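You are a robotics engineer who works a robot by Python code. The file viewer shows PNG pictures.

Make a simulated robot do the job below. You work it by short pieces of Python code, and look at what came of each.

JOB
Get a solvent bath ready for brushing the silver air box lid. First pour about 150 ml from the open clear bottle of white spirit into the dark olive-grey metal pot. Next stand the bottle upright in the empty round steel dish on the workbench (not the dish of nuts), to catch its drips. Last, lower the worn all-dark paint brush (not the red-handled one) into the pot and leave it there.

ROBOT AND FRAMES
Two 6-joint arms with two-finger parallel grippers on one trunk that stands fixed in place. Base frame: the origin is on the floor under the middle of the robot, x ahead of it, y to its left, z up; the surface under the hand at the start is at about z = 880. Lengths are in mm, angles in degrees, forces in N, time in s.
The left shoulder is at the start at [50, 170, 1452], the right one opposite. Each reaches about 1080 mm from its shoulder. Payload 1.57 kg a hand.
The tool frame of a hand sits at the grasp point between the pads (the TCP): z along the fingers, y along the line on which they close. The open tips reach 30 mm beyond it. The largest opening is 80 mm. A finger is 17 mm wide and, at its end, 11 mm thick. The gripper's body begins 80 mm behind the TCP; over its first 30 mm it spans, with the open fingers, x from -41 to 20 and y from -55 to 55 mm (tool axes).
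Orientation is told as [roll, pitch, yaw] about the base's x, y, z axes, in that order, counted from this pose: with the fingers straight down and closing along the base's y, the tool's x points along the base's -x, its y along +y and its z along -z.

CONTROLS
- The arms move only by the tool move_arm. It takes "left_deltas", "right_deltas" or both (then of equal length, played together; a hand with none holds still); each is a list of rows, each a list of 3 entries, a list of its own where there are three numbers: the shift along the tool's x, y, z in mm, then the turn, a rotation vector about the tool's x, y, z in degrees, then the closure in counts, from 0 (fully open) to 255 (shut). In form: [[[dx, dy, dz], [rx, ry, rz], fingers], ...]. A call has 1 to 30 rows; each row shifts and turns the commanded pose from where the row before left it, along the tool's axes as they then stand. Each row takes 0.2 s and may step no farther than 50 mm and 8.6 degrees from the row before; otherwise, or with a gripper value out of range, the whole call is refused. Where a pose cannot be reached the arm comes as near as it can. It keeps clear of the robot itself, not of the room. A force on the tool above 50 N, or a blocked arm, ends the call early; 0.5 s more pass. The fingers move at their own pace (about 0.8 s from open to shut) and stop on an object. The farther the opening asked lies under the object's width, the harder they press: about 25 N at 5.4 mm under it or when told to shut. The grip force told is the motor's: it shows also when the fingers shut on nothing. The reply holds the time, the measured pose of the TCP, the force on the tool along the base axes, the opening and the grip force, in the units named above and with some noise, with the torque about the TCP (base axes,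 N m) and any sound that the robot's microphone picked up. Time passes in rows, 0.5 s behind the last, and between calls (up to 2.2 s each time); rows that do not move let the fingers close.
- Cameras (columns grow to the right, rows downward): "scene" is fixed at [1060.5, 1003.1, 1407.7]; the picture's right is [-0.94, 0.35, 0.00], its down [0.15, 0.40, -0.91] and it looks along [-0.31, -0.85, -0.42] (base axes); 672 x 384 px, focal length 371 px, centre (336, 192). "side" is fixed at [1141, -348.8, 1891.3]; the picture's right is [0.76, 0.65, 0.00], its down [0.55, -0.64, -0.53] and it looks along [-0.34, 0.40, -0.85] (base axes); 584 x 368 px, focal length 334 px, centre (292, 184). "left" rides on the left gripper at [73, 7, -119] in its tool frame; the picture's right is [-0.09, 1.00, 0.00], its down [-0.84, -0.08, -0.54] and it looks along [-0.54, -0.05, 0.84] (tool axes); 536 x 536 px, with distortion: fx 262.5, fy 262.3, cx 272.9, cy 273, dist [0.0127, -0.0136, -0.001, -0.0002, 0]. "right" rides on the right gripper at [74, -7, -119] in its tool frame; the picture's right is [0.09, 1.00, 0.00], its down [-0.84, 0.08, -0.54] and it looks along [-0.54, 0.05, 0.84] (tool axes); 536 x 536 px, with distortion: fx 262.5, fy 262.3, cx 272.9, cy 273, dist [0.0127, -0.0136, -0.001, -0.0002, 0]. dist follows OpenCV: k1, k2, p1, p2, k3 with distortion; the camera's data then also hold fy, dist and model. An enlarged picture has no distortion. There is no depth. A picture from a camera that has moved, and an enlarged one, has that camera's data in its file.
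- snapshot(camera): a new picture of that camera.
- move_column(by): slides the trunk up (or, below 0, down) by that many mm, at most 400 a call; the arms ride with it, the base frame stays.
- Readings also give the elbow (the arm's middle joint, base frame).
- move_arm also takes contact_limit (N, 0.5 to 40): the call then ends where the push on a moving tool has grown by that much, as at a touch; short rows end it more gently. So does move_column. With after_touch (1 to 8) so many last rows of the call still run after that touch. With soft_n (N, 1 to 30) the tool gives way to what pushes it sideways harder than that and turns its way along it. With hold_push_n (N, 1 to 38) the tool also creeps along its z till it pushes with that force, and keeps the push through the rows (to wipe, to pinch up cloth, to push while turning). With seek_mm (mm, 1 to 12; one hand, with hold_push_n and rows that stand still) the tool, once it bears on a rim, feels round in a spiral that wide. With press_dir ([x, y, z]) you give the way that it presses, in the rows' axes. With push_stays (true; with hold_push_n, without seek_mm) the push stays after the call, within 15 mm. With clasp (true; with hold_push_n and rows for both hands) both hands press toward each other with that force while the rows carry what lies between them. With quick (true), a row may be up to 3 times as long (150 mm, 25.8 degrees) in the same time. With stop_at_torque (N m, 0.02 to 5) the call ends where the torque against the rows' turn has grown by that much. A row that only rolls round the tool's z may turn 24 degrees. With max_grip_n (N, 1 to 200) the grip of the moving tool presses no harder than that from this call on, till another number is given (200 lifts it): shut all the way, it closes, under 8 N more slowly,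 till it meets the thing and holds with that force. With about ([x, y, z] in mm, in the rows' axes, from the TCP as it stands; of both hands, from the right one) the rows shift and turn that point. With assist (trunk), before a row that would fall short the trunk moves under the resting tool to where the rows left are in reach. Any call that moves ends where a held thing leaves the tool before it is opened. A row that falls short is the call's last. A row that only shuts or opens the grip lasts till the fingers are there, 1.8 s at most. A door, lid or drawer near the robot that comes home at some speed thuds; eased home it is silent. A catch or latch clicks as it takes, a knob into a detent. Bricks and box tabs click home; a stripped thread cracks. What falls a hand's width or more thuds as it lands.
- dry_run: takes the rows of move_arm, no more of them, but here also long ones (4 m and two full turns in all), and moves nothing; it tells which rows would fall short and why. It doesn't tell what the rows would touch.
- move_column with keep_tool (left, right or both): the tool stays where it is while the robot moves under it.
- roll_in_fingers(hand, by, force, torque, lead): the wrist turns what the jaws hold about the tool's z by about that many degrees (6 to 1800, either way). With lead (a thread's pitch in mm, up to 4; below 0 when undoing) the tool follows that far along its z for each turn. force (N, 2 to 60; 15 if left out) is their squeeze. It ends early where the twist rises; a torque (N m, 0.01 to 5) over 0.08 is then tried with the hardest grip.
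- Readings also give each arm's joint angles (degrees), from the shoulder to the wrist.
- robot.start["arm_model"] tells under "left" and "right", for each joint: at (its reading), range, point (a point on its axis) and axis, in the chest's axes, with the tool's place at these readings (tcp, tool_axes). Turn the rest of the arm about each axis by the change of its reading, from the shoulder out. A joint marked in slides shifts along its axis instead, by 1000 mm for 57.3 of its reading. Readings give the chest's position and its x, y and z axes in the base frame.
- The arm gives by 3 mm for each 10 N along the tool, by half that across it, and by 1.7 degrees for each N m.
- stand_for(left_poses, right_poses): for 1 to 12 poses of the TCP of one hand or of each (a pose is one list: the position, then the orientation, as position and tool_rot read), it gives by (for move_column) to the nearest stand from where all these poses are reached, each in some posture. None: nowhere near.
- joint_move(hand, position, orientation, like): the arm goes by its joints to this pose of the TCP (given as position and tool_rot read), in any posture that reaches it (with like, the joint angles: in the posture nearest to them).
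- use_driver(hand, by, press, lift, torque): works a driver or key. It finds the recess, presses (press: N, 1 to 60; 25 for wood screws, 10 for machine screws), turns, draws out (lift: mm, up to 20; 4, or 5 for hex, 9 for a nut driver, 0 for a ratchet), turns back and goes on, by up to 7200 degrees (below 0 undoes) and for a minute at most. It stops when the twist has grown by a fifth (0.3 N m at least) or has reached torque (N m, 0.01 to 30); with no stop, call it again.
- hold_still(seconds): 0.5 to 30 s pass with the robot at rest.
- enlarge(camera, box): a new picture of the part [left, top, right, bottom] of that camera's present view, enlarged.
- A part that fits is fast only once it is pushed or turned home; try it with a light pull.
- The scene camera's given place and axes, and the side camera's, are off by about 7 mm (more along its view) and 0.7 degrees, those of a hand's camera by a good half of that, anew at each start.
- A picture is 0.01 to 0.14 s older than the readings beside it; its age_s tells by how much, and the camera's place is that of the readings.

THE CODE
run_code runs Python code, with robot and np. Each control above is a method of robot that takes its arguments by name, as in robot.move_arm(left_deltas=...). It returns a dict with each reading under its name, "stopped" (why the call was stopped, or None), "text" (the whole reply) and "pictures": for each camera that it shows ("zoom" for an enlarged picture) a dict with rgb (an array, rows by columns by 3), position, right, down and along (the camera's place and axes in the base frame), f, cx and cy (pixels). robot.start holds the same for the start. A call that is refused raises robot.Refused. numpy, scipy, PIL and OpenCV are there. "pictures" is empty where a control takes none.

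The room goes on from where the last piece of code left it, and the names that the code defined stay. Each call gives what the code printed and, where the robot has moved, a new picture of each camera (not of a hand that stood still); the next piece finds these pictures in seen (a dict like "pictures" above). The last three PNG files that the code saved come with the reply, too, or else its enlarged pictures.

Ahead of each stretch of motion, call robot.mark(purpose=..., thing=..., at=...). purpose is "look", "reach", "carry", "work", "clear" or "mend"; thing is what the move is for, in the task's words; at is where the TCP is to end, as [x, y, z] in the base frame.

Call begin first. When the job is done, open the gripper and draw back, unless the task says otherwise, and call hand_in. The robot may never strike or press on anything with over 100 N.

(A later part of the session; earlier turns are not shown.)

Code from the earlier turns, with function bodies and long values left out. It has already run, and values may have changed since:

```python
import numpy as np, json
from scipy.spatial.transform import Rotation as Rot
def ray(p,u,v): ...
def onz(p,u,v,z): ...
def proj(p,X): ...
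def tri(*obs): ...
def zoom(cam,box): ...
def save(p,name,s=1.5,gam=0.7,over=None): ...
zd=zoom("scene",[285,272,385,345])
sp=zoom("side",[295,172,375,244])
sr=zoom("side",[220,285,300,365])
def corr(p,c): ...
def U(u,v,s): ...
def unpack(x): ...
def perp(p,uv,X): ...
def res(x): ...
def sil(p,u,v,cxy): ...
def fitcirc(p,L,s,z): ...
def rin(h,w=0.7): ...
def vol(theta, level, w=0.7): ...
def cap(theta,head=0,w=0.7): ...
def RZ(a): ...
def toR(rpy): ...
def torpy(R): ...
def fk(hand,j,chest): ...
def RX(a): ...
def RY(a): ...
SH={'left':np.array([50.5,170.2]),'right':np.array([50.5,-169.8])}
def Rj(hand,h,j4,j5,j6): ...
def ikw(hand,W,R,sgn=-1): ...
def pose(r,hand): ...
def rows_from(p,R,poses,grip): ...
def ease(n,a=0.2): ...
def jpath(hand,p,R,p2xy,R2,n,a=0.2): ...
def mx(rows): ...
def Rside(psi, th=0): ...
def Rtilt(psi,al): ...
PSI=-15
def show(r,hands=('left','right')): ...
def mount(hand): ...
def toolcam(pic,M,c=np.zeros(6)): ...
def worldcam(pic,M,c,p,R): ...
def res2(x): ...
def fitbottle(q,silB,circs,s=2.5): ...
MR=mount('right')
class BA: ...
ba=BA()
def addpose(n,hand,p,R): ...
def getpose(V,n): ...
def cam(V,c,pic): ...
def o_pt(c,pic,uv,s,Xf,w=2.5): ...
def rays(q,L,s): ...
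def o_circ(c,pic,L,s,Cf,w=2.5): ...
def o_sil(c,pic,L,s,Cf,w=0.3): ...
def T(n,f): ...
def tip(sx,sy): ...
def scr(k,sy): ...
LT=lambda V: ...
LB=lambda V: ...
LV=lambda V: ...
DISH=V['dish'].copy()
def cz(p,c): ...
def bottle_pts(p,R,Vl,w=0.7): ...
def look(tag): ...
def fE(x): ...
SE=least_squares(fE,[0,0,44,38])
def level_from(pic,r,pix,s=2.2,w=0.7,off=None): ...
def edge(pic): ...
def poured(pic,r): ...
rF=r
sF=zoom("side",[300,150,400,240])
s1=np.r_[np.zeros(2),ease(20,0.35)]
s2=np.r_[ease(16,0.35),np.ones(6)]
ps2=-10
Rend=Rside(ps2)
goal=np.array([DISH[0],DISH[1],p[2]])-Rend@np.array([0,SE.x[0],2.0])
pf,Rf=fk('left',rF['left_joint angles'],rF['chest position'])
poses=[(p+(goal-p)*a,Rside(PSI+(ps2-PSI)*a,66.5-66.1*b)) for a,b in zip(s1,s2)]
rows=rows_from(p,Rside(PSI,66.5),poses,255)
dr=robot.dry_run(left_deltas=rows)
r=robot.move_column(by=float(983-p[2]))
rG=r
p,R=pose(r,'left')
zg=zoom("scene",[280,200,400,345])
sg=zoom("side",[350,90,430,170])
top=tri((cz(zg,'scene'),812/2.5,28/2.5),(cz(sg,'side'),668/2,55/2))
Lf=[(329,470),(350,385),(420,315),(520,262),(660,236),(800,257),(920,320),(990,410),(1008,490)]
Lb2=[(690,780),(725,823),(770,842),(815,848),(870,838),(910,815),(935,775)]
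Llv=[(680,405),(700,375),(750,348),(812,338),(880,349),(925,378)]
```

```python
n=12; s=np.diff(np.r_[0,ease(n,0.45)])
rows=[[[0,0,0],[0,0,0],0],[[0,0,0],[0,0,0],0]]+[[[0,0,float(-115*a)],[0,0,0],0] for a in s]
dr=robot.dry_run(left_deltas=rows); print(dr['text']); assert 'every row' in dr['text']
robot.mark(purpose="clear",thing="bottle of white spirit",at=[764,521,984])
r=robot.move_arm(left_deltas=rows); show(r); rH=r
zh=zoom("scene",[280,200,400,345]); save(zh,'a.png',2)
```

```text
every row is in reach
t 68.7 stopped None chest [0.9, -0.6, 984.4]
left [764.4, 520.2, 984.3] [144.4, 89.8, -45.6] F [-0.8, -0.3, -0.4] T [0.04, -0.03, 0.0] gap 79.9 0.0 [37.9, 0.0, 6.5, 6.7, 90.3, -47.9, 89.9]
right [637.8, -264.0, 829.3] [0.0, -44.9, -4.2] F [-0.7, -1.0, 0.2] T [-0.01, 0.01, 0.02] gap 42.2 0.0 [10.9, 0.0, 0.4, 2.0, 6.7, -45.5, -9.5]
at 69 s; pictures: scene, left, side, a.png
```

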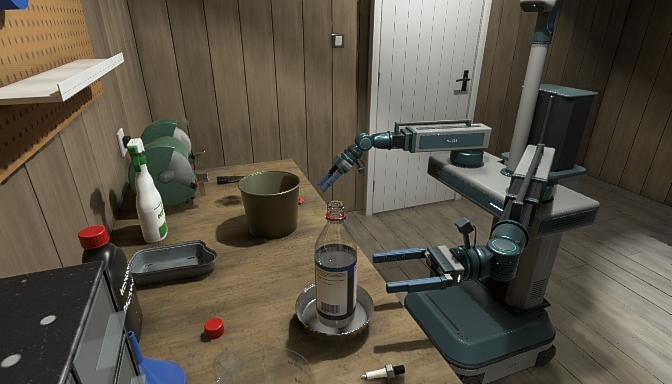

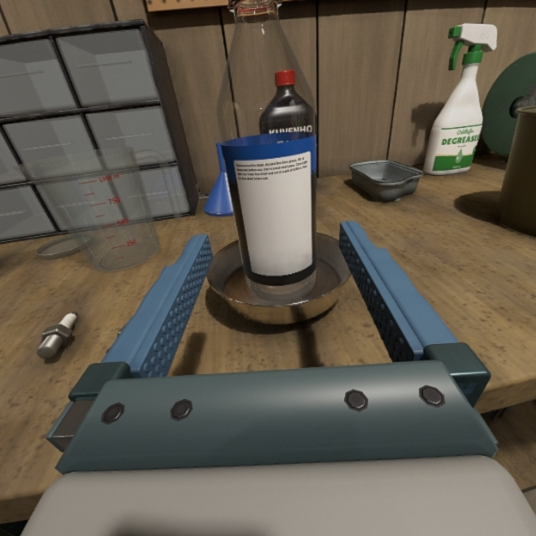

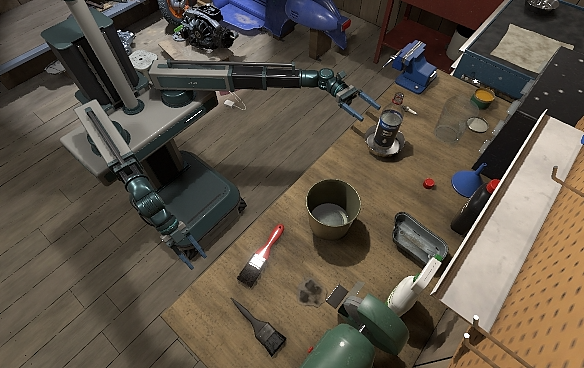

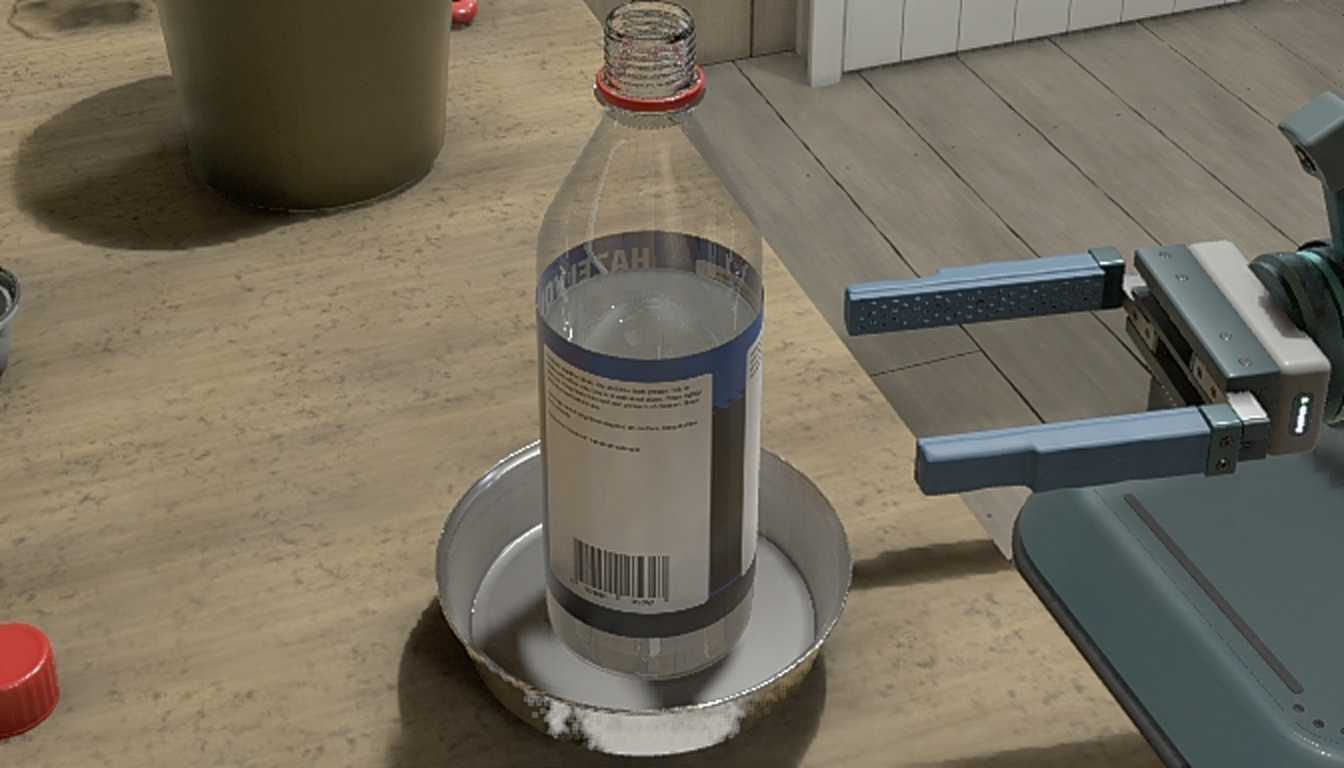

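```python
qs=cz(sr,'side')
Bp={n:onz(qs,u/2,v/2,888) for n,(u,v) in dict(tip=(317,119),wideA=(424,271),wideB=(469,229),ferA=(540,476),ferB=(657,343),endA=(692,660),endB=(830,490)).items()}
print(Bp); wide=(Bp['wideA']+Bp['wideB'])/2; end=(Bp['endA']+Bp['endB'])/2; bd=end-Bp['tip']; LBR=np.linalg.norm(bd); bd/=LBR
PB=float(np.degrees(np.arctan2(bd[1],bd[0]))); print(wide,LBR,PB)
G=wide+bd*2-bd*16; print('grasp TCP',G)
robot.mark(purpose="reach",thing="worn all-dark paint brush",at=[float(G[0]),float(G[1]),909])
r=robot.move_column(by=80.5); show(r,('right',))
p,R=pose(r,'right'); W=p-220*R[:,2]; print(W)
hov=G-bd*14; Rh=Rtilt(PB,52); W2=np.array([*(hov[:2]-220*Rh[:2,2]),W[2]])
n=13; s=ease(n,0.35); al=np.interp(np.arange(1,n+1),[0,1,2,3,4,8,10,12,13],[45,47,50.5,54,56,56,54.5,52.5,52])
poses=[]
for a,b in zip(s,al):
    RR=Rtilt(-4.2+(PB+4.2)*a,b); poses.append((W+(W2-W)*a+220*RR[:,2],RR))
for pp,RR in poses: print(pp+RR@np.array([7.9,0,30.5]),end=' ')
rows=rows_from(p,Rtilt(-4.2,45),poses,120); dr=robot.dry_run(right_deltas=rows); print(mx(rows),dr['text'])
if 'every row' in dr['text']:
    r=robot.move_arm(right_deltas=rows); show(r,('right',)); rI=r
    hI=zoom("right",[160,130,380,350]); save(hI,'a.png',2.5)
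    sI=zoom("side",[200,255,300,365]); save(sI,'b.png',2.5)
```

```text
{'tip': array([ 847.78, -281.27,  888.  ]), 'wideA': array([ 906.39, -291.91,  888.  ]), 'wideB': array([ 908.31, -273.93,  888.  ]), 'ferA': array([ 974.4 , -310.95,  888.  ]), 'ferB': array([ 975.86, -260.55,  888.  ]), 'endA': array([1042.39, -317.95,  888.  ]), 'endB': array([1043.4 , -257.48,  888.  ])}
[ 907.35 -282.92  888.  ] 195.22545672622965 -1.8902397378335178
grasp TCP [ 893.36 -282.46  888.  ]
t 70.2 stopped None chest [1.4, -0.0, 1066.2]
right [638.9, -265.3, 909.0] [0.0, -44.8, -4.2] F [0.9, -0.3, 0.5] T [0.03, 0.04, -0.02] gap 42.2 0.1 [10.9, 0.0, 0.4, 2.0, 6.7, -45.5, -9.4]
[ 484.3  -253.95 1065.11]
[ 664.53 -267.17  888.49] [ 683.62 -268.5   899.67] [ 707.81 -270.13  911.47] [ 733.28 -271.78  918.48] [ 758.71 -273.4   918.48] [ 785.02 -275.07  918.48] [ 811.32 -276.75  918.48] [ 837.61 -278.42  918.48] [ 861.09 -279.96  915.83] [ 879.34 -281.18  913.21] [ 891.11 -282.02  909.75] [ 897.03 -282.49  906.34] [ 898.53 -282.63  904.66] (np.float64(26.358691868433077), np.float64(3.503219917712937)) every row is in reach
t 73.3 stopped None chest [1.7, -0.0, 1066.2]
right [878.3, -280.6, 928.5] [-0.1, -52.1, -1.6] F [-0.6, -0.2, -0.1] T [-0.01, -0.01, 0.03] gap 42.2 0.1 [9.2, 0.0, 6.8, 8.3, 9.4, -38.5, -12.0]
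at 73 s; pictures: scene, right, left, side, a.png, b.png
```

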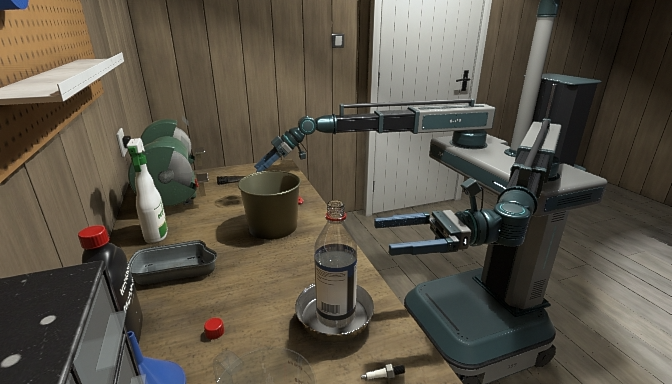

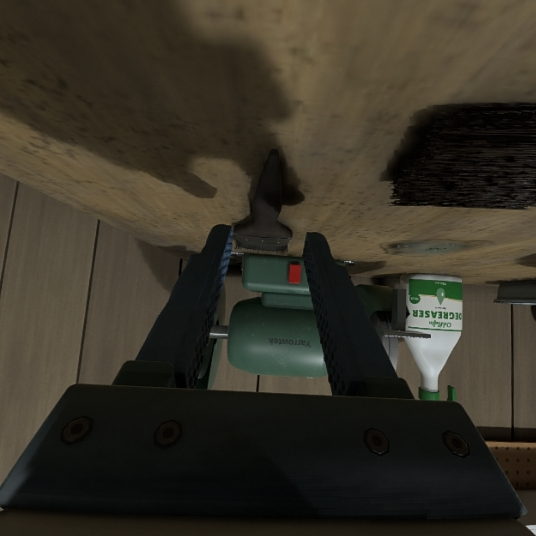

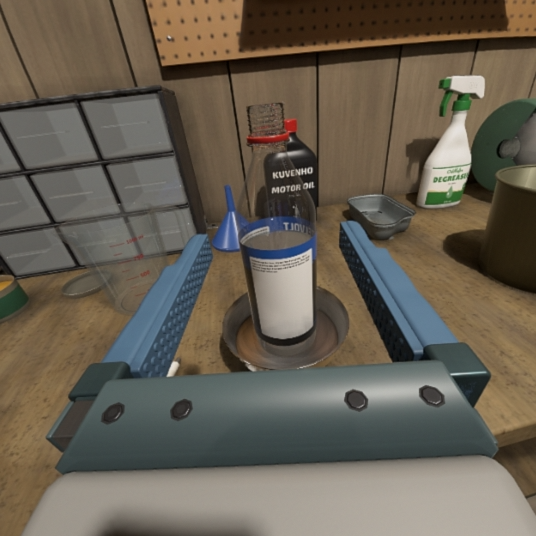

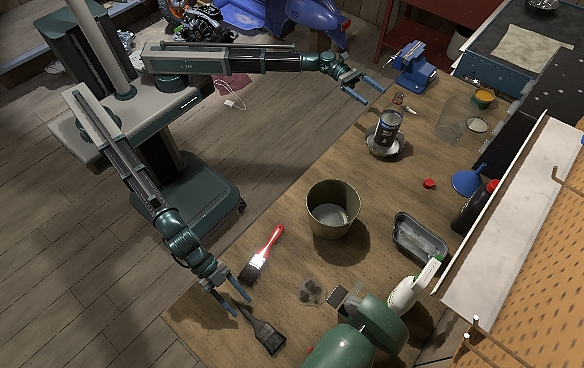

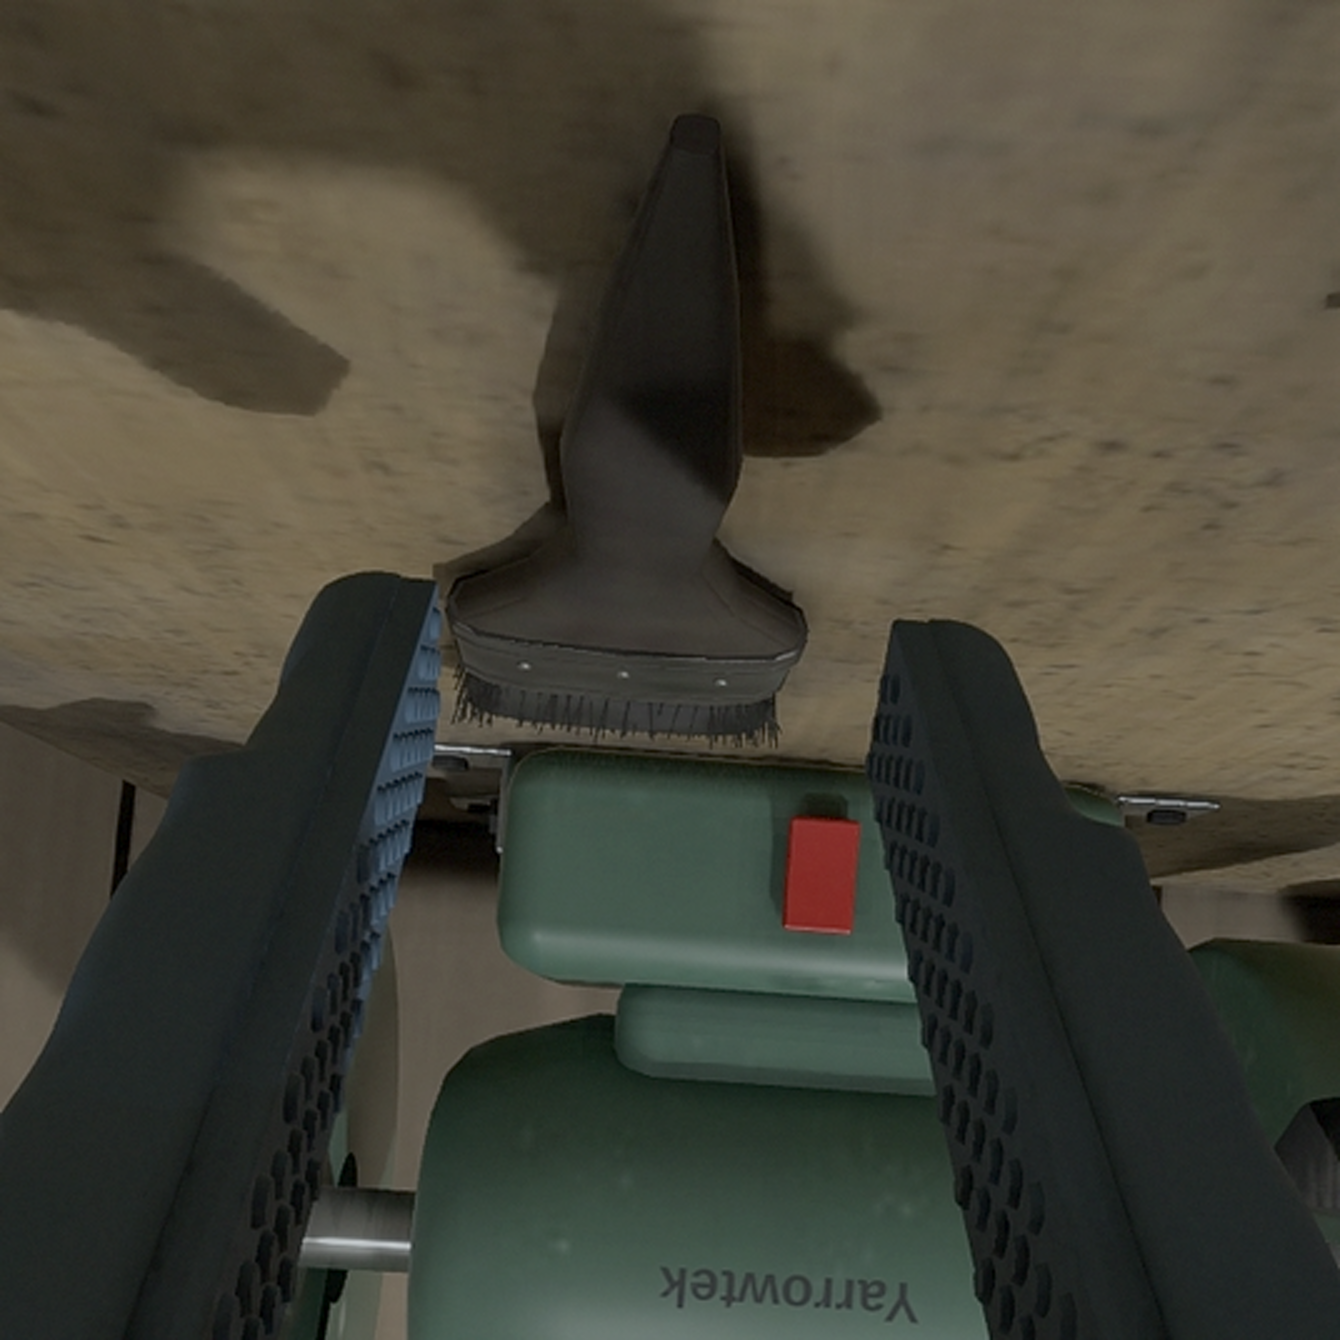

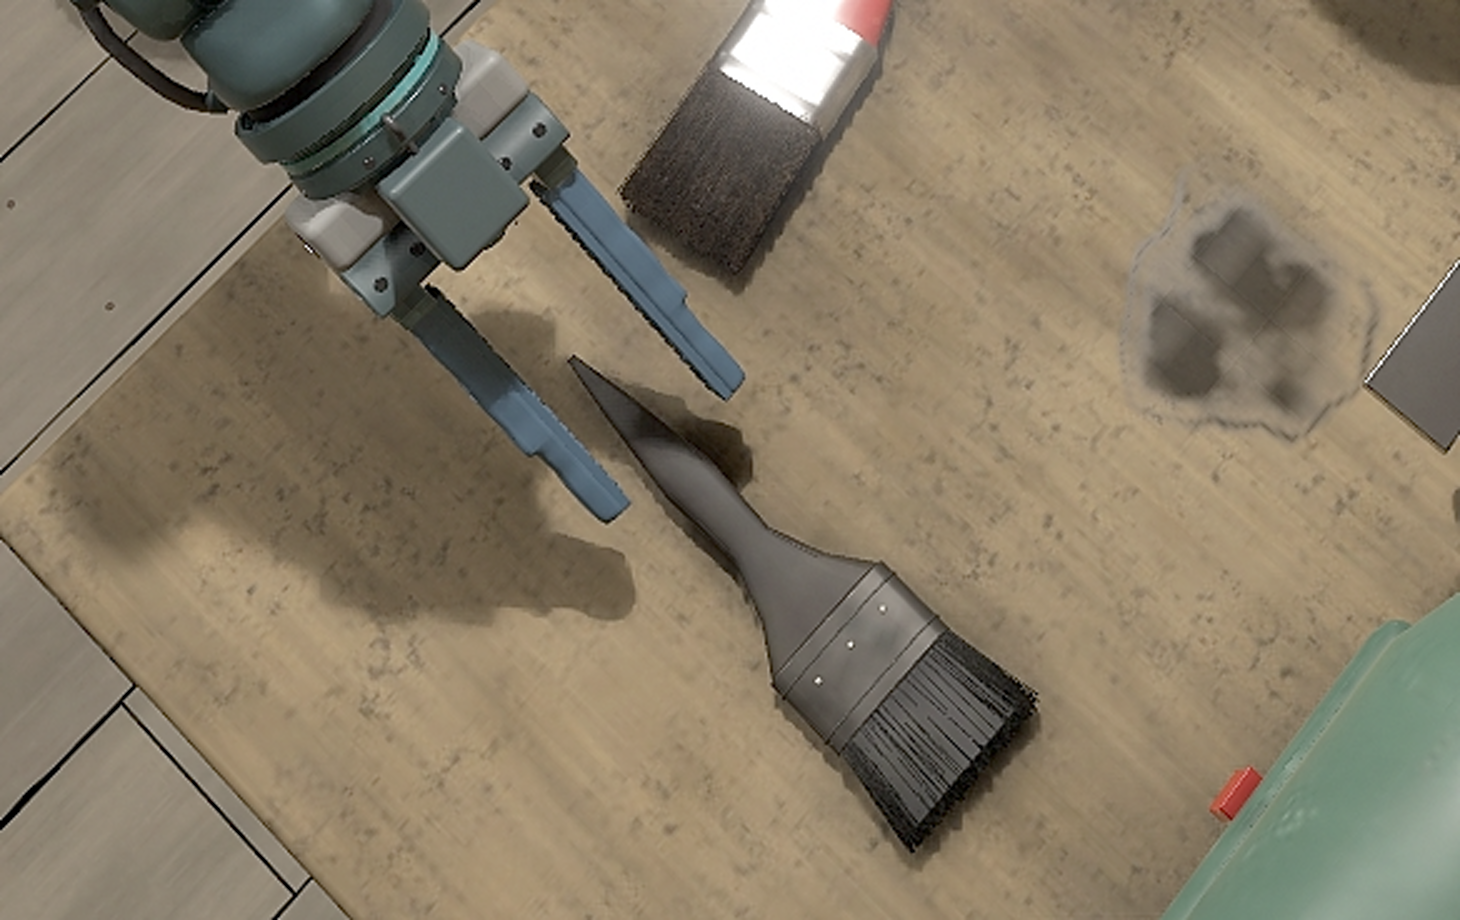

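```python
addpose('R1','right',*pose(rI,'right'))
def tipg(sx,sy,g): return lambda V:[sx*V['tip'][0],sy*(V['tip'][1]-40+g/2),V['tip'][2]]
for uv,f in [((436,581),tipg(1,-1,42.2)),((894,621),tipg(1,1,42.2)),((867,765),tipg(-1,1,42.2))]: o_pt('R1',hI,uv,2.5,T('R1',f),4)
for uv,f in [((727,400),tipg(-1,1,42.2)),((630,503),tipg(-1,-1,42.2))]: o_pt('side',sI,uv,2.5,T('R1',f),3)
ba.var('riv1',[987,-298,893]); ba.var('riv2',[987,-285,893]); ba.var('sh1',[915,-315,879]); ba.var('sh2',[930,-322,879])
for k,a,b in [('btip',(695,133),(573,357)),('riv1',(525,666),(818,681)),('riv2',(623,675),(850,645)),('rivet',(721,683),(882,608))]:
    o_pt('R1',hI,a,2.5,(lambda k:lambda V:V[k])(k),3); o_pt('side',sI,b,2.5,(lambda k:lambda V:V[k])(k),2.5)
for k,a,b in [('sh1',(349,368),(629,556)),('sh2',(318,414),(632,610))]:
    o_pt('R1',hI,a,2.5,(lambda k:lambda V:V[k])(k),8); o_pt('side',sI,b,2.5,(lambda k:lambda V:V[k])(k),8)
V=ba.solve(); print(ba.S.cost,len(ba.S.fun))
for k in ('right','R1','side','btip','riv1','riv2','rivet','sh1','sh2','pot','corner'): print(k,V[k])
p1,R1=getpose(V,'R1'); print(p1,pose(rI,'right')[0])
q=cam(V,'R1',hI); qs=cz(sr,'side')
for a,b in [((562,455),(424,271)),((738,480),(469,229))]: print(tri((q,a[0]/2.5,a[1]/2.5),(qs,b[0]/2,b[1]/2)))
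```

```text
125.5087836528426 404
right [-5.19  1.9   6.59 -0.52  0.15 -0.04]
R1 [-0.32  0.1   0.22  0.   -0.01 -0.02]
side [ 5.49  2.04  4.92  0.26  0.62 -0.28]
btip [ 847.82 -281.65  885.07]
riv1 [ 986.83 -301.59  891.58]
riv2 [ 987.41 -286.69  891.71]
rivet [ 987.9  -271.66  891.76]
sh1 [ 908.21 -315.48  878.73]
sh2 [ 922.76 -322.1   878.51]
pot [ 919.19  103.98 1020.91   80.91]
corner [ 728.08 -447.67  878.1 ]
[ 877.98 -280.5   928.72] [ 878.3 -280.6  928.5]
(array([ 907.19, -292.72,  886.55]), [0.19089341332781423, 0.19089341332794896])
(array([ 909.22, -274.55,  887.02]), [0.034768177575432636, 0.03476817757533078])
at 73 s; pictures: none, as the robot has not moved
```

```python
p,R=pose(rI,'right'); Rs=Rtilt(-1.7,52.05); W=p1-220*Rs[:,2]
PB=-2.0; Re=Rtilt(PB,44.6); apex=np.array([909.5,-283.7]); off=Re@np.array([7.9,0,250.5])
W2=np.array([*(apex-off[:2]),W[2]]); print('apex z',W[2]+off[2],'TCP',W2+220*Re[:,2])
n=5; s=ease(n,0.4); poses=[]
for a in s:
    RR=Rtilt(-1.7+(PB+1.7)*a,52.05+(44.6-52.05)*a); poses.append((W+(W2-W)*a+220*RR[:,2],RR))
rows=rows_from(p1,Rs,poses,135); dr=robot.dry_run(right_deltas=rows); print(mx(rows),dr['text']); assert 'every row' in dr['text']
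robot.mark(purpose="reach",thing="worn all-dark paint brush",at=[float(a) for a in poses[-1][0]])
r=robot.move_arm(right_deltas=rows,contact_limit=4); show(r,('right',))
p,R=pose(r,'right'); az=(p+R@np.array([7.9,0,30.5])); print('apex',az)
if az[2]<882.5:
    r=robot.move_arm(right_deltas=[[[0,0,0],[0,0,0],255]]); show(r,('right',))
rJ=r
hJ=zoom("right",[160,130,380,350]); save(hJ,'a.png',2)
sJ=zoom("side",[200,255,300,365]); save(sJ,'b.png',2)
```

```text
apex z 880.1074270674596 TCP [ 893.72 -283.15  907.37]
(np.float64(8.88628983100083), np.float64(2.485345625648429)) every row is in reach
t 74.8 stopped None chest [1.6, -0.0, 1066.2]
right [895.6, -283.3, 907.4] [0.0, -44.5, -2.1] F [0.4, 0.8, 2.1] T [0.05, -0.04, -0.04] gap 38.3 1.0 [8.8, 0.0, 7.8, 9.3, 6.5, -45.8, -9.3]
apex [ 911.33 -283.88  880.11]
t 75.8 stopped None chest [1.7, -0.0, 1066.2]
right [895.1, -283.6, 907.3] [-0.1, -44.5, -2.1] F [0.2, 0.4, 0.8] T [-0.04, 0.01, 0.01] gap 17.9 25.2 [8.8, 0.0, 7.8, 9.3, 6.6, -45.7, -9.4]
at 76 s; pictures: scene, right, side, a.png, b.png
```

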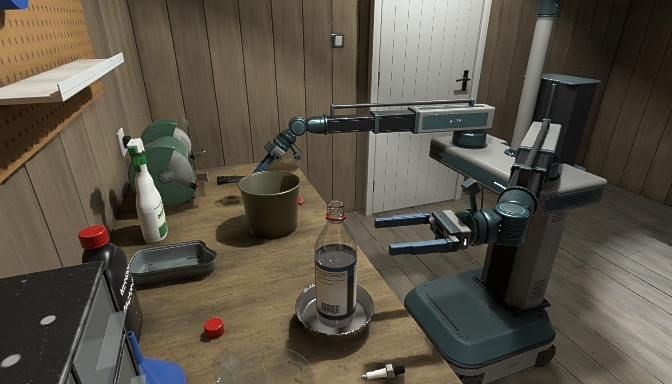

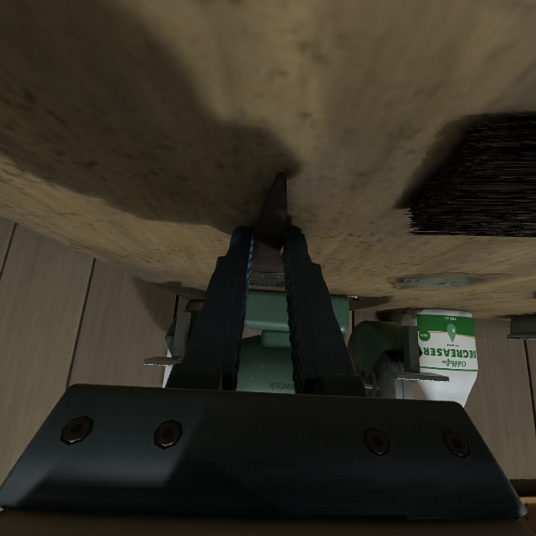

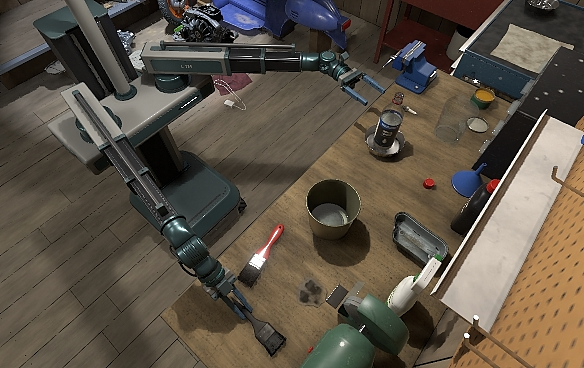

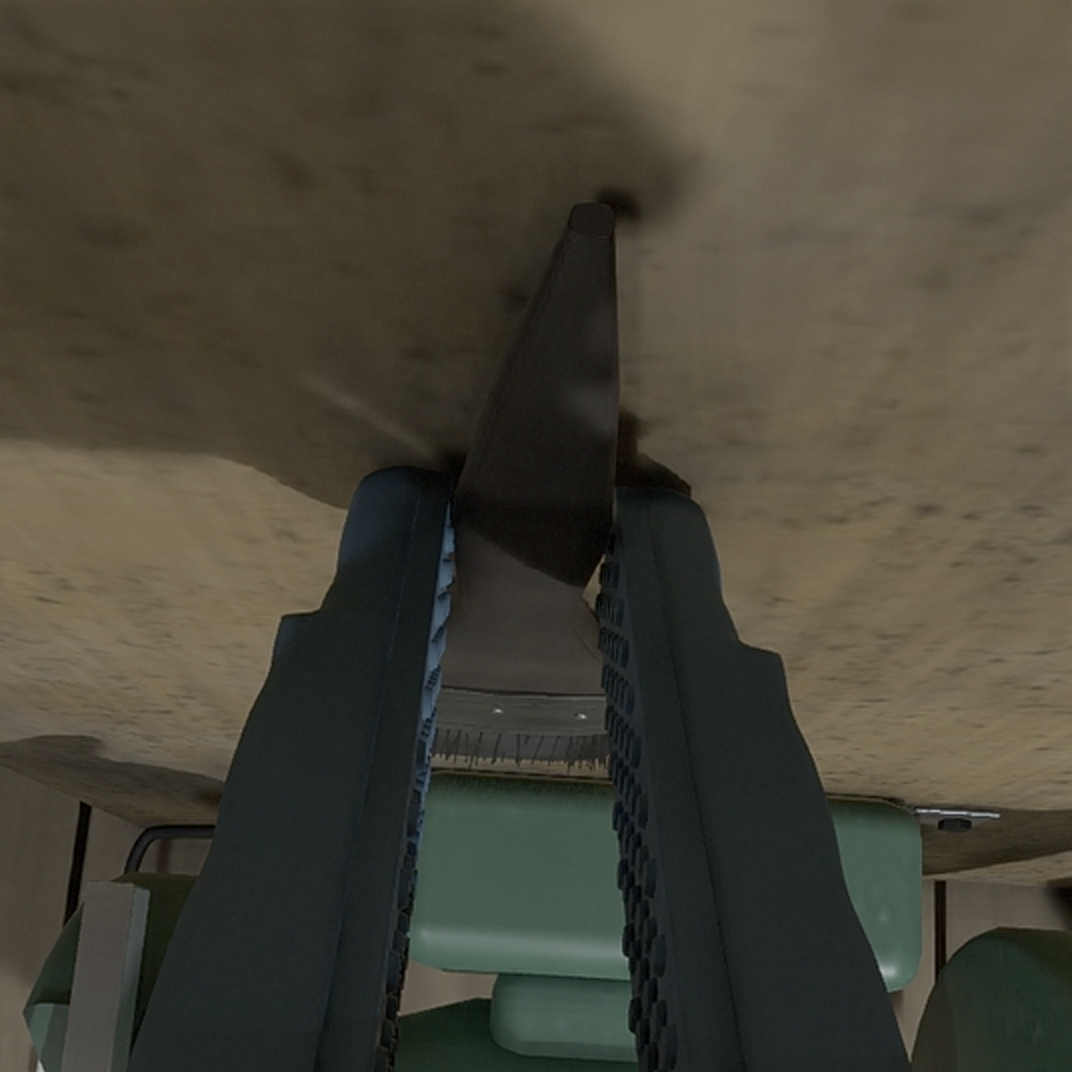

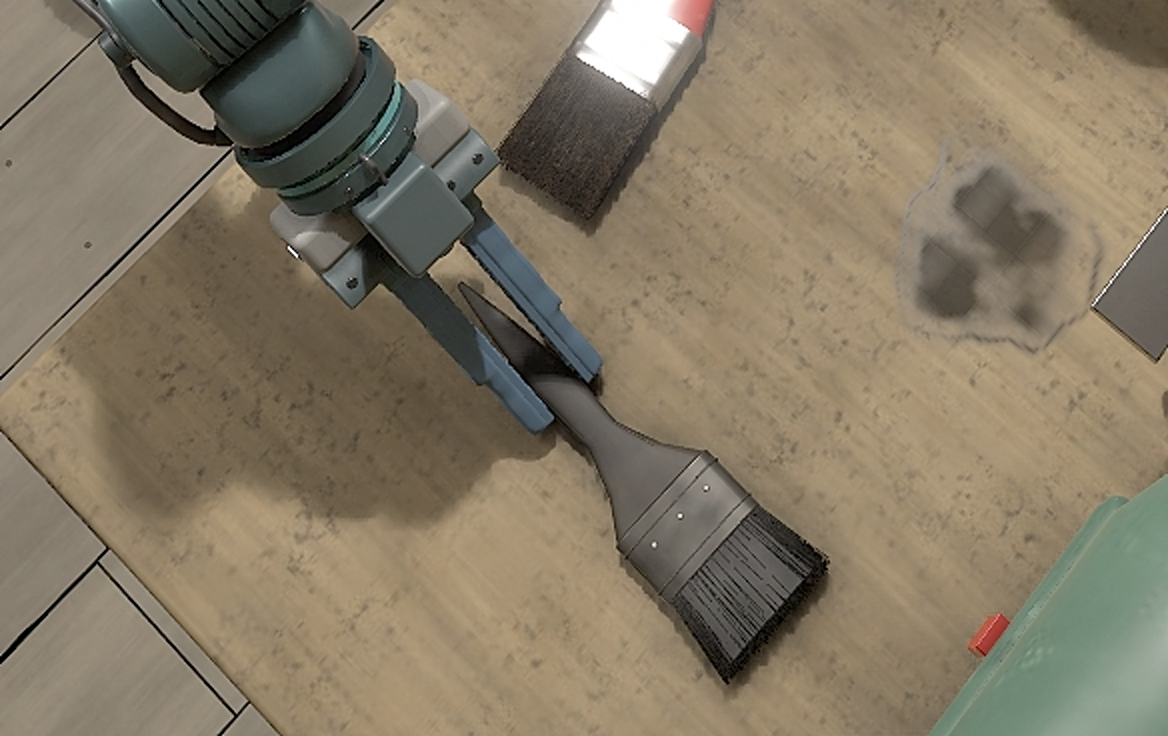

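```python
POT=V['pot'].copy()
Lq=[(272,510),(300,477),(350,447),(410,435),(470,446),(520,474),(560,525),(578,580)]
for z in (888,892,896,900,904): print('liq',z,fitcirc(cz(sF,'side'),Lq,2,z))
Lr=[(385,460),(420,412),(470,386),(520,378),(580,392),(630,424),(665,475),(677,525)]
for z in (880,884,888,892): print('ring',z,fitcirc(cz(sp,'side'),Lr,2,z))
p,R=pose(rJ,'right')
BT=R.T@(np.array([847.8,-281.9,885.1])-p); BF=R.T@(np.array([1043.3,-288.6,885.2])-p); print(BT,BF)
robot.mark(purpose="carry",thing="worn all-dark paint brush",at=[950,115,1030])
r=robot.move_column(by=332); show(r,('right',)); rK=r
hK=zoom("right",[160,130,380,350]); save(hK,'a.png',2)
p,R=pose(r,'right'); ov=[np.linspace(p+R@BT,p+R@BF,30)]
sK=zoom("scene",[180,40,330,130]); save(cz(sK,'scene'),'b.png',2,over=ov)
```

```text
liq 888 (array([917.79, 106.97,  65.19]), np.float64(0.6727456651579757))
liq 892 (array([918.7 , 105.17,  64.93]), np.float64(0.6700766296310405))
liq 896 (array([919.61, 103.37,  64.67]), np.float64(0.6674075941201494))
liq 900 (array([920.52, 101.57,  64.41]), np.float64(0.6647385588379748))
liq 904 (array([921.42,  99.77,  64.15]), np.float64(0.6620695232510272))
ring 880 (array([918.82, 104.67,  49.27]), np.float64(0.4457124270402204))
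ring 884 (array([919.72, 102.9 ,  49.07]), np.float64(0.44395803868855666))
ring 888 (array([920.61, 101.12,  48.88]), np.float64(0.4422036491374399))
ring 892 (array([921.51,  99.34,  48.69]), np.float64(0.44044926066741397))
[ 49.32  -0.06 -17.34] [-90.27   0.64 119.7 ]
t 79.9 stopped None chest [2.9, 1.9, 1398.2]
right [895.1, -282.6, 1239.5] [-0.2, -44.4, -2.1] F [0.6, -0.3, -1.1] T [0.01, 0.0, -0.02] gap 17.9 24.6 [8.8, 0.0, 7.8, 9.3, 6.6, -45.9, -9.4]
at 80 s; pictures: scene, right, left, side, a.png, b.png
```

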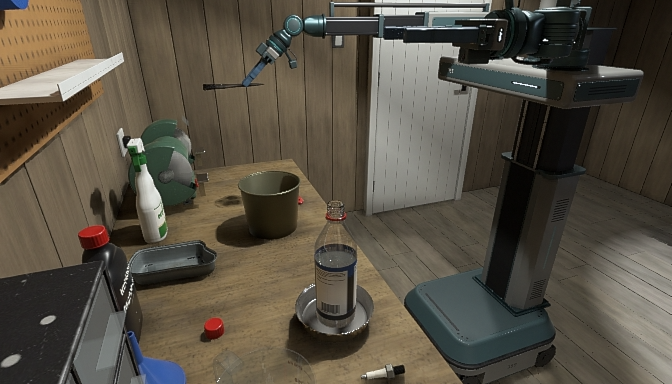

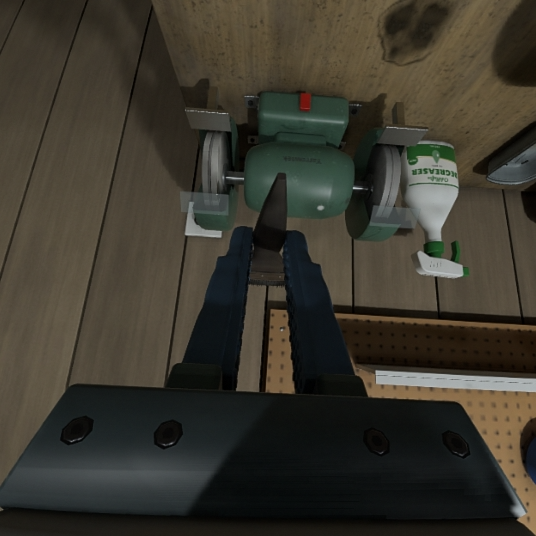

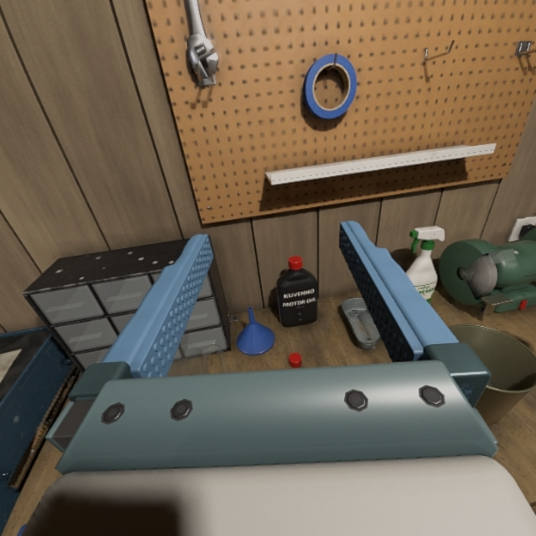

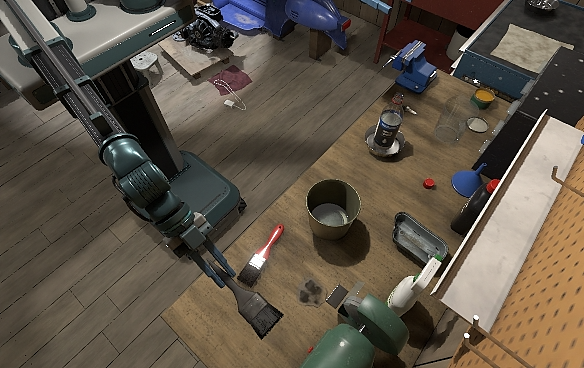

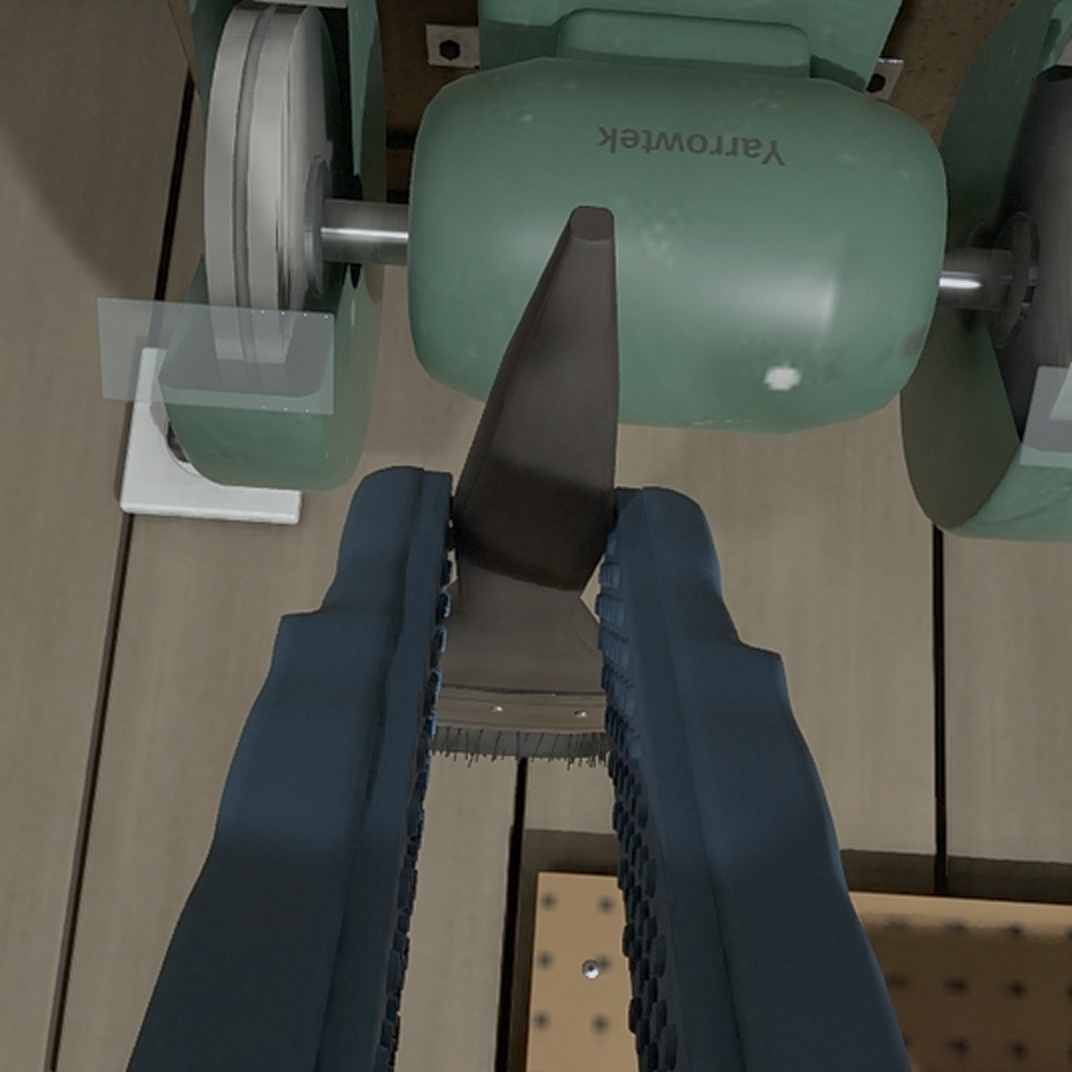

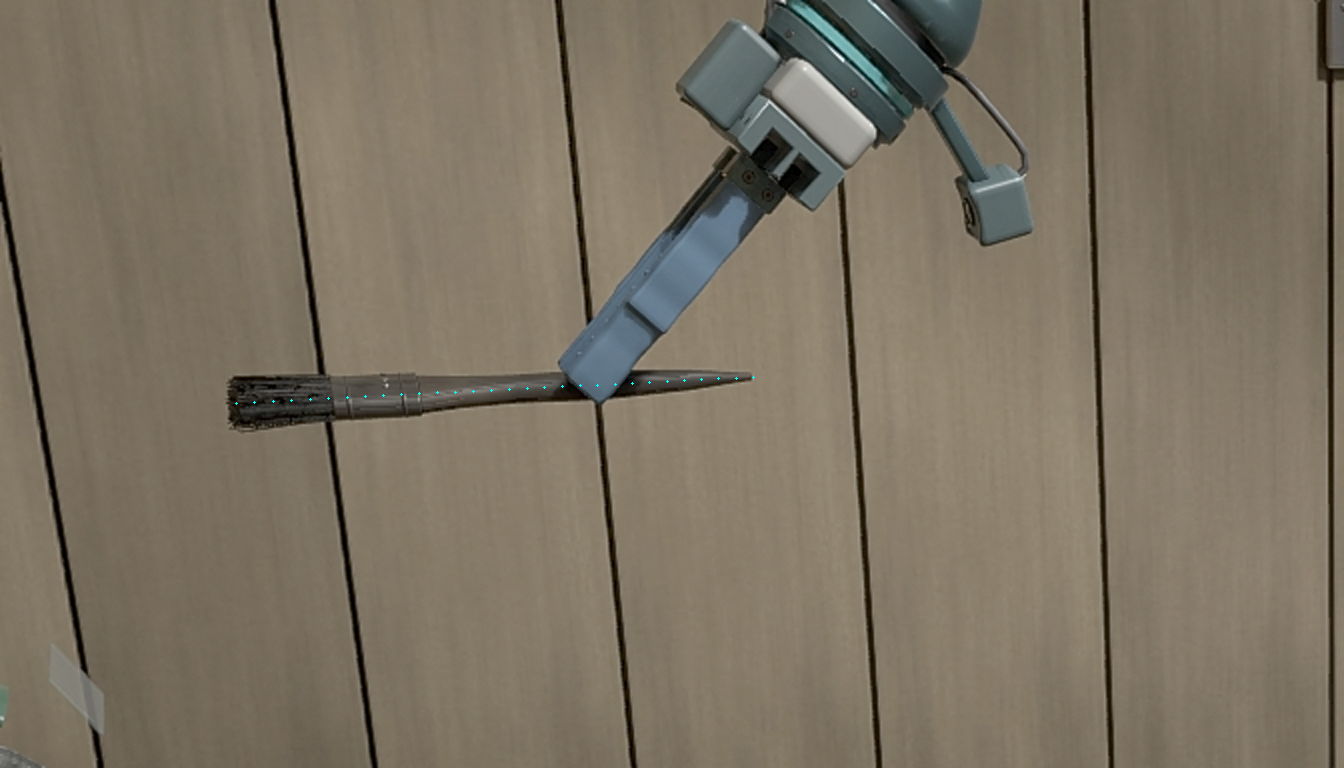

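```python
p,R=pose(rK,'right'); Rs=Rtilt(-2.05,44.45); W=p-220*Rs[:,2]
hb=np.degrees(np.arctan2(POT[1]-SH['right'][1],POT[0]-SH['right'][0])); hv=RZ(hb)@np.array([1.,0,0]); print(hb,W)
def plan(beta,gap=1.5):
    Re=Rtilt(hb,44.5-beta); zf=883.5+7*np.cos(np.radians(beta))
    fr=-78.5+2.5/np.sin(np.radians(beta))+gap+(POT[2]-zf)/np.tan(np.radians(beta))
    foot=np.array([POT[0],POT[1],zf])+hv*fr; tcp=foot-Re@BF
    poses,A,B=jpath('right',p,Rs,tcp,Re,18,0.35)
    return rows_from(p,Rs,poses,255),tcp,Re,fr,B,poses
for beta in (47,48,49,50):
    rows,tcp,Re,fr,B,poses=plan(beta); print(beta,tcp,round(fr,1),B,mx(rows),robot.dry_run(right_deltas=rows)['text'][:200])
print(np.array([pp+RR@BF for pp,RR in poses])[::2])
```

```text
17.49281575988798 [ 741.14 -277.09 1396.55]
47 [ 886.13   92.88 1011.79] 50.1 [ 17.45 885.54  -0.   -92.5   -0.04] (np.float64(33.46248666838405), np.float64(4.41690293420773)) right hand would fall short: row 16, 17 (row 16: joint 2, 3 at its end (1 is at the shoulder); short by 14.0 mm and 2.0 degrees; no clear posture reaches the last pose from here; with assist the robot
48 [ 884.16   92.26 1013.17] 45.9 [ 17.45 887.31  -0.   -93.5   -0.04] (np.float64(33.461211696650594), np.float64(4.4965516577582365)) right hand would fall short: row 15, 16, 17 (row 15: joint 2, 3 at its end (1 is at the shoulder); short by 9.0 mm and 1.0 degrees; no clear posture reaches the last pose from here; with assist the ro
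49 [ 882.34   91.69 1014.5 ] 41.8 [ 17.45 889.23  -0.   -94.5   -0.04] (np.float64(33.4623708711755), np.float64(4.576426962066828)) right hand would fall short: row 15, 16, 17 (row 15: joint 2, 3 at its end (1 is at the shoulder); short by 10.0 mm and 1.0 degrees; no clear posture reaches the last pose from here; with assist the r
50 [ 880.66   91.16 1015.8 ] 37.8 [ 17.45 891.3   -0.   -95.5   -0.04] (np.float64(33.46561335090675), np.float64(4.656517208687202)) right hand would fall short: row 15, 16, 17 (row 15: joint 2, 3 at its end (1 is at the shoulder); short by 19.0 mm and 3.0 degrees; no clear posture reaches the last pose from here; with assist the r
[[1043.89 -284.25 1215.5 ]
 [1047.94 -260.12 1201.53]
 [1052.34 -211.99 1174.87]
 [1050.32 -142.37 1139.26]
 [1037.96  -70.44 1106.54]
 [1016.46   -2.41 1080.21]
 [ 989.56   56.91 1061.99]
 [ 968.17   94.85 1053.29]
 [ 956.7   113.09 1050.11]]
at 80 s; pictures: scene, side
```

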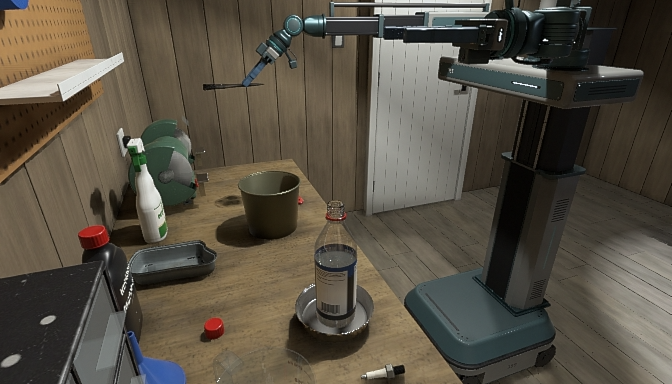

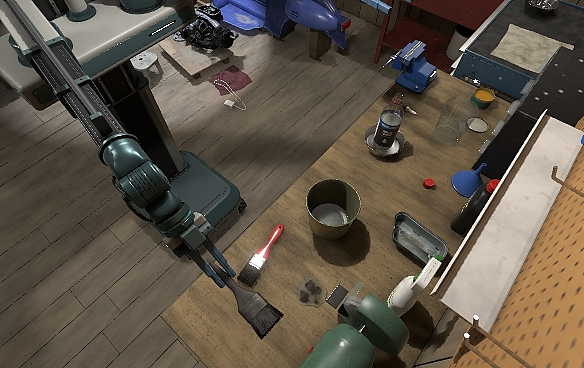

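```python
Re=Rtilt(hb,-2.5)
for rad in (860,870,875,878,881,884):
    Wt=np.array([*(SH['right']+rad*hv[:2]),W[2]]); tcp=Wt+220*Re[:,2]
    poses,A,B=jpath('right',p,Rs,tcp,Re,18,0.35)
    print(rad,robot.dry_run(right_deltas=rows_from(p,Rs,poses,255))['text'][:170])
print(rK['right_joint angles'],ikw('right',W,Rs))
```

```text
860 every row is in reach
870 every row is in reach
875 right hand would fall short: row 17 (row 17: joint 2, 3 at its end (1 is at the shoulder); short by 8.0 mm and 1.0 degrees; no clear posture reaches the last pose from he
878 right hand would fall short: row 16 (row 16: joint 2, 3 at its end (1 is at the shoulder); short by 7.0 mm and 1.0 degrees; no clear posture reaches the last pose from he
881 right hand would fall short: row 16, 17 (row 16: joint 2, 3 at its end (1 is at the shoulder); short by 7.0 mm and 1.0 degrees; no clear posture reaches the last pose fro
884 right hand would fall short: row 16, 17 (row 16: joint 2, 3 at its end (1 is at the shoulder); short by 14.0 mm and 2.0 degrees; no clear posture reaches the last pose fr
[8.8, 0.0, 7.8, 9.3, 6.6, -45.9, -9.4] [ -8.83 698.92   6.61 -45.94  -9.46]
at 80 s; pictures: scene, side
```

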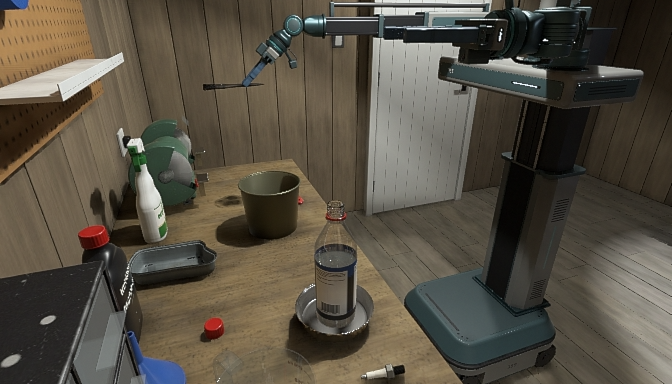

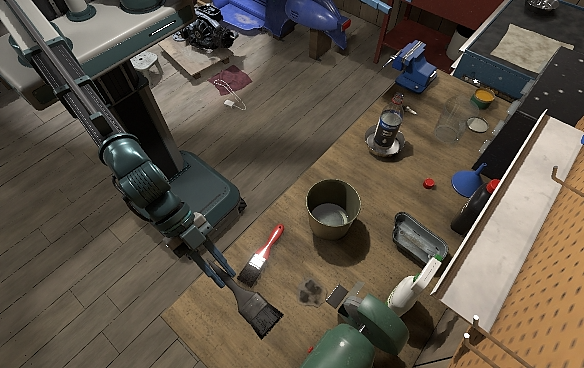

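```python
bt=(BF-BT)/np.linalg.norm(BF-BT); lt=np.array([0,1.,0]); lt-=bt*(lt@bt); lt/=np.linalg.norm(lt); nt=np.cross(bt,lt)
def corners(): return np.array([BF+a*30*lt+b*7*nt for a in(-1,1) for b in(-1,1)])
def plan2(beta,h,rho,gap=2.0):
    Re=Rtilt(h,44.5-beta); b=Re@bt; Re=Rot.from_rotvec(b*np.radians(rho)).as_matrix()@Re
    hv=RZ(h)@np.array([1.,0,0]); drop=((corners()-BF)@Re.T)[:,2].min(); zf=884-drop
    fr=-78.5+2.5/np.sin(np.radians(beta))+gap+(POT[2]-zf)/np.tan(np.radians(beta))
    tcp=np.array([POT[0],POT[1],zf])+hv*fr-Re@BF
    return tcp,Re,fr
def clear(P): return np.interp(P[:,2],[884,1021],[63.6,78.5])-np.linalg.norm(P[:,:2]-POT[:2],axis=1)
for rho in (11,-11):
    tcp,Re,fr=plan2(48.5,-28,rho); Wt=tcp-220*Re[:,2]
    fing=np.array([[x,y,z] for x in(-9,9) for y in(-31,31) for z in(30.5,10,-10)])
    print(rho,tcp,round(fr,1),ikw('right',Wt,Re),'foot',clear(tcp+corners()@Re.T),'fingers',clear(tcp+fing@Re.T).min(),'tip',tcp+Re@BT)
    if ikw('right',Wt,Re)[1]<869: best=(tcp,Re)
tcpF,ReF=best
poses,A,B=jpath('right',p,Rs,tcpF,ReF,18,0.35); rows=rows_from(p,Rs,poses,255)
dr=robot.dry_run(right_deltas=rows); print(mx(rows),dr['text']); print(np.array([pp+RR@BF for pp,RR in poses])[::3])
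assert 'every row' in dr['text']
robot.mark(purpose="carry",thing="worn all-dark paint brush into the pot",at=[float(a) for a in tcpF])
r=robot.move_arm(right_deltas=rows); show(r,('right',)); rL=r
p,R=pose(r,'right'); print('planned',poses[-1][0],torpy(ReF))
t=np.linspace(0,2*np.pi,90); rim=np.stack([POT[0]+POT[3]*np.cos(t),POT[1]+POT[3]*np.sin(t),POT[2]+0*t],1)
ov=[np.linspace(p+R@BT,p+R@BF,30),p+corners()@R.T,rim]
sL=zoom("scene",[200,85,340,245]); save(cz(sL,'scene'),'a.png',2.5,over=ov)
hL=zoom("right",[110,80,430,400]); save(worldcam(hL,MR,V['right'],p,R),'b.png',2,over=ov)
```

```text
11 [ 880.25  119.16 1017.83] 40.5 [ 17.21 866.23   8.   -86.91  52.98] foot [21.64 12.97 14.31  8.19] fingers 10.424803870566052 tip [ 840.11  145.22 1038.87]
-11 [ 884.35  126.57 1017.73] 40.6 [ 20.23 915.91  -2.69 -98.11  40.05] foot [14.05  7.92 21.64 12.98] fingers 11.167806437456008 tip [ 840.23  145.16 1038.71]
(np.float64(35.49397106749923), np.float64(5.286137145155249)) every row is in reach
[[1043.9  -284.71 1215.83]
 [1051.12 -246.03 1194.32]
 [1053.71 -160.58 1149.04]
 [1033.82  -61.85 1102.38]
 [ 993.34   27.61 1068.55]
 [ 961.58   76.08 1055.47]]
t 83.9 stopped None chest [2.5, 1.9, 1397.2]
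right [880.5, 121.6, 1178.8] [7.4, 4.2, -35.5] F [1.2, 0.6, -1.1] T [0.02, -0.01, 0.02] gap 17.9 25.0 [-17.3, 0.0, 13.0, 13.6, 7.8, -86.7, 52.9]
planned [ 880.25  119.16 1179.01] [  7.29   4.53 -35.7 ]
at 84 s; pictures: scene, right, left, side, a.png, b.png
```

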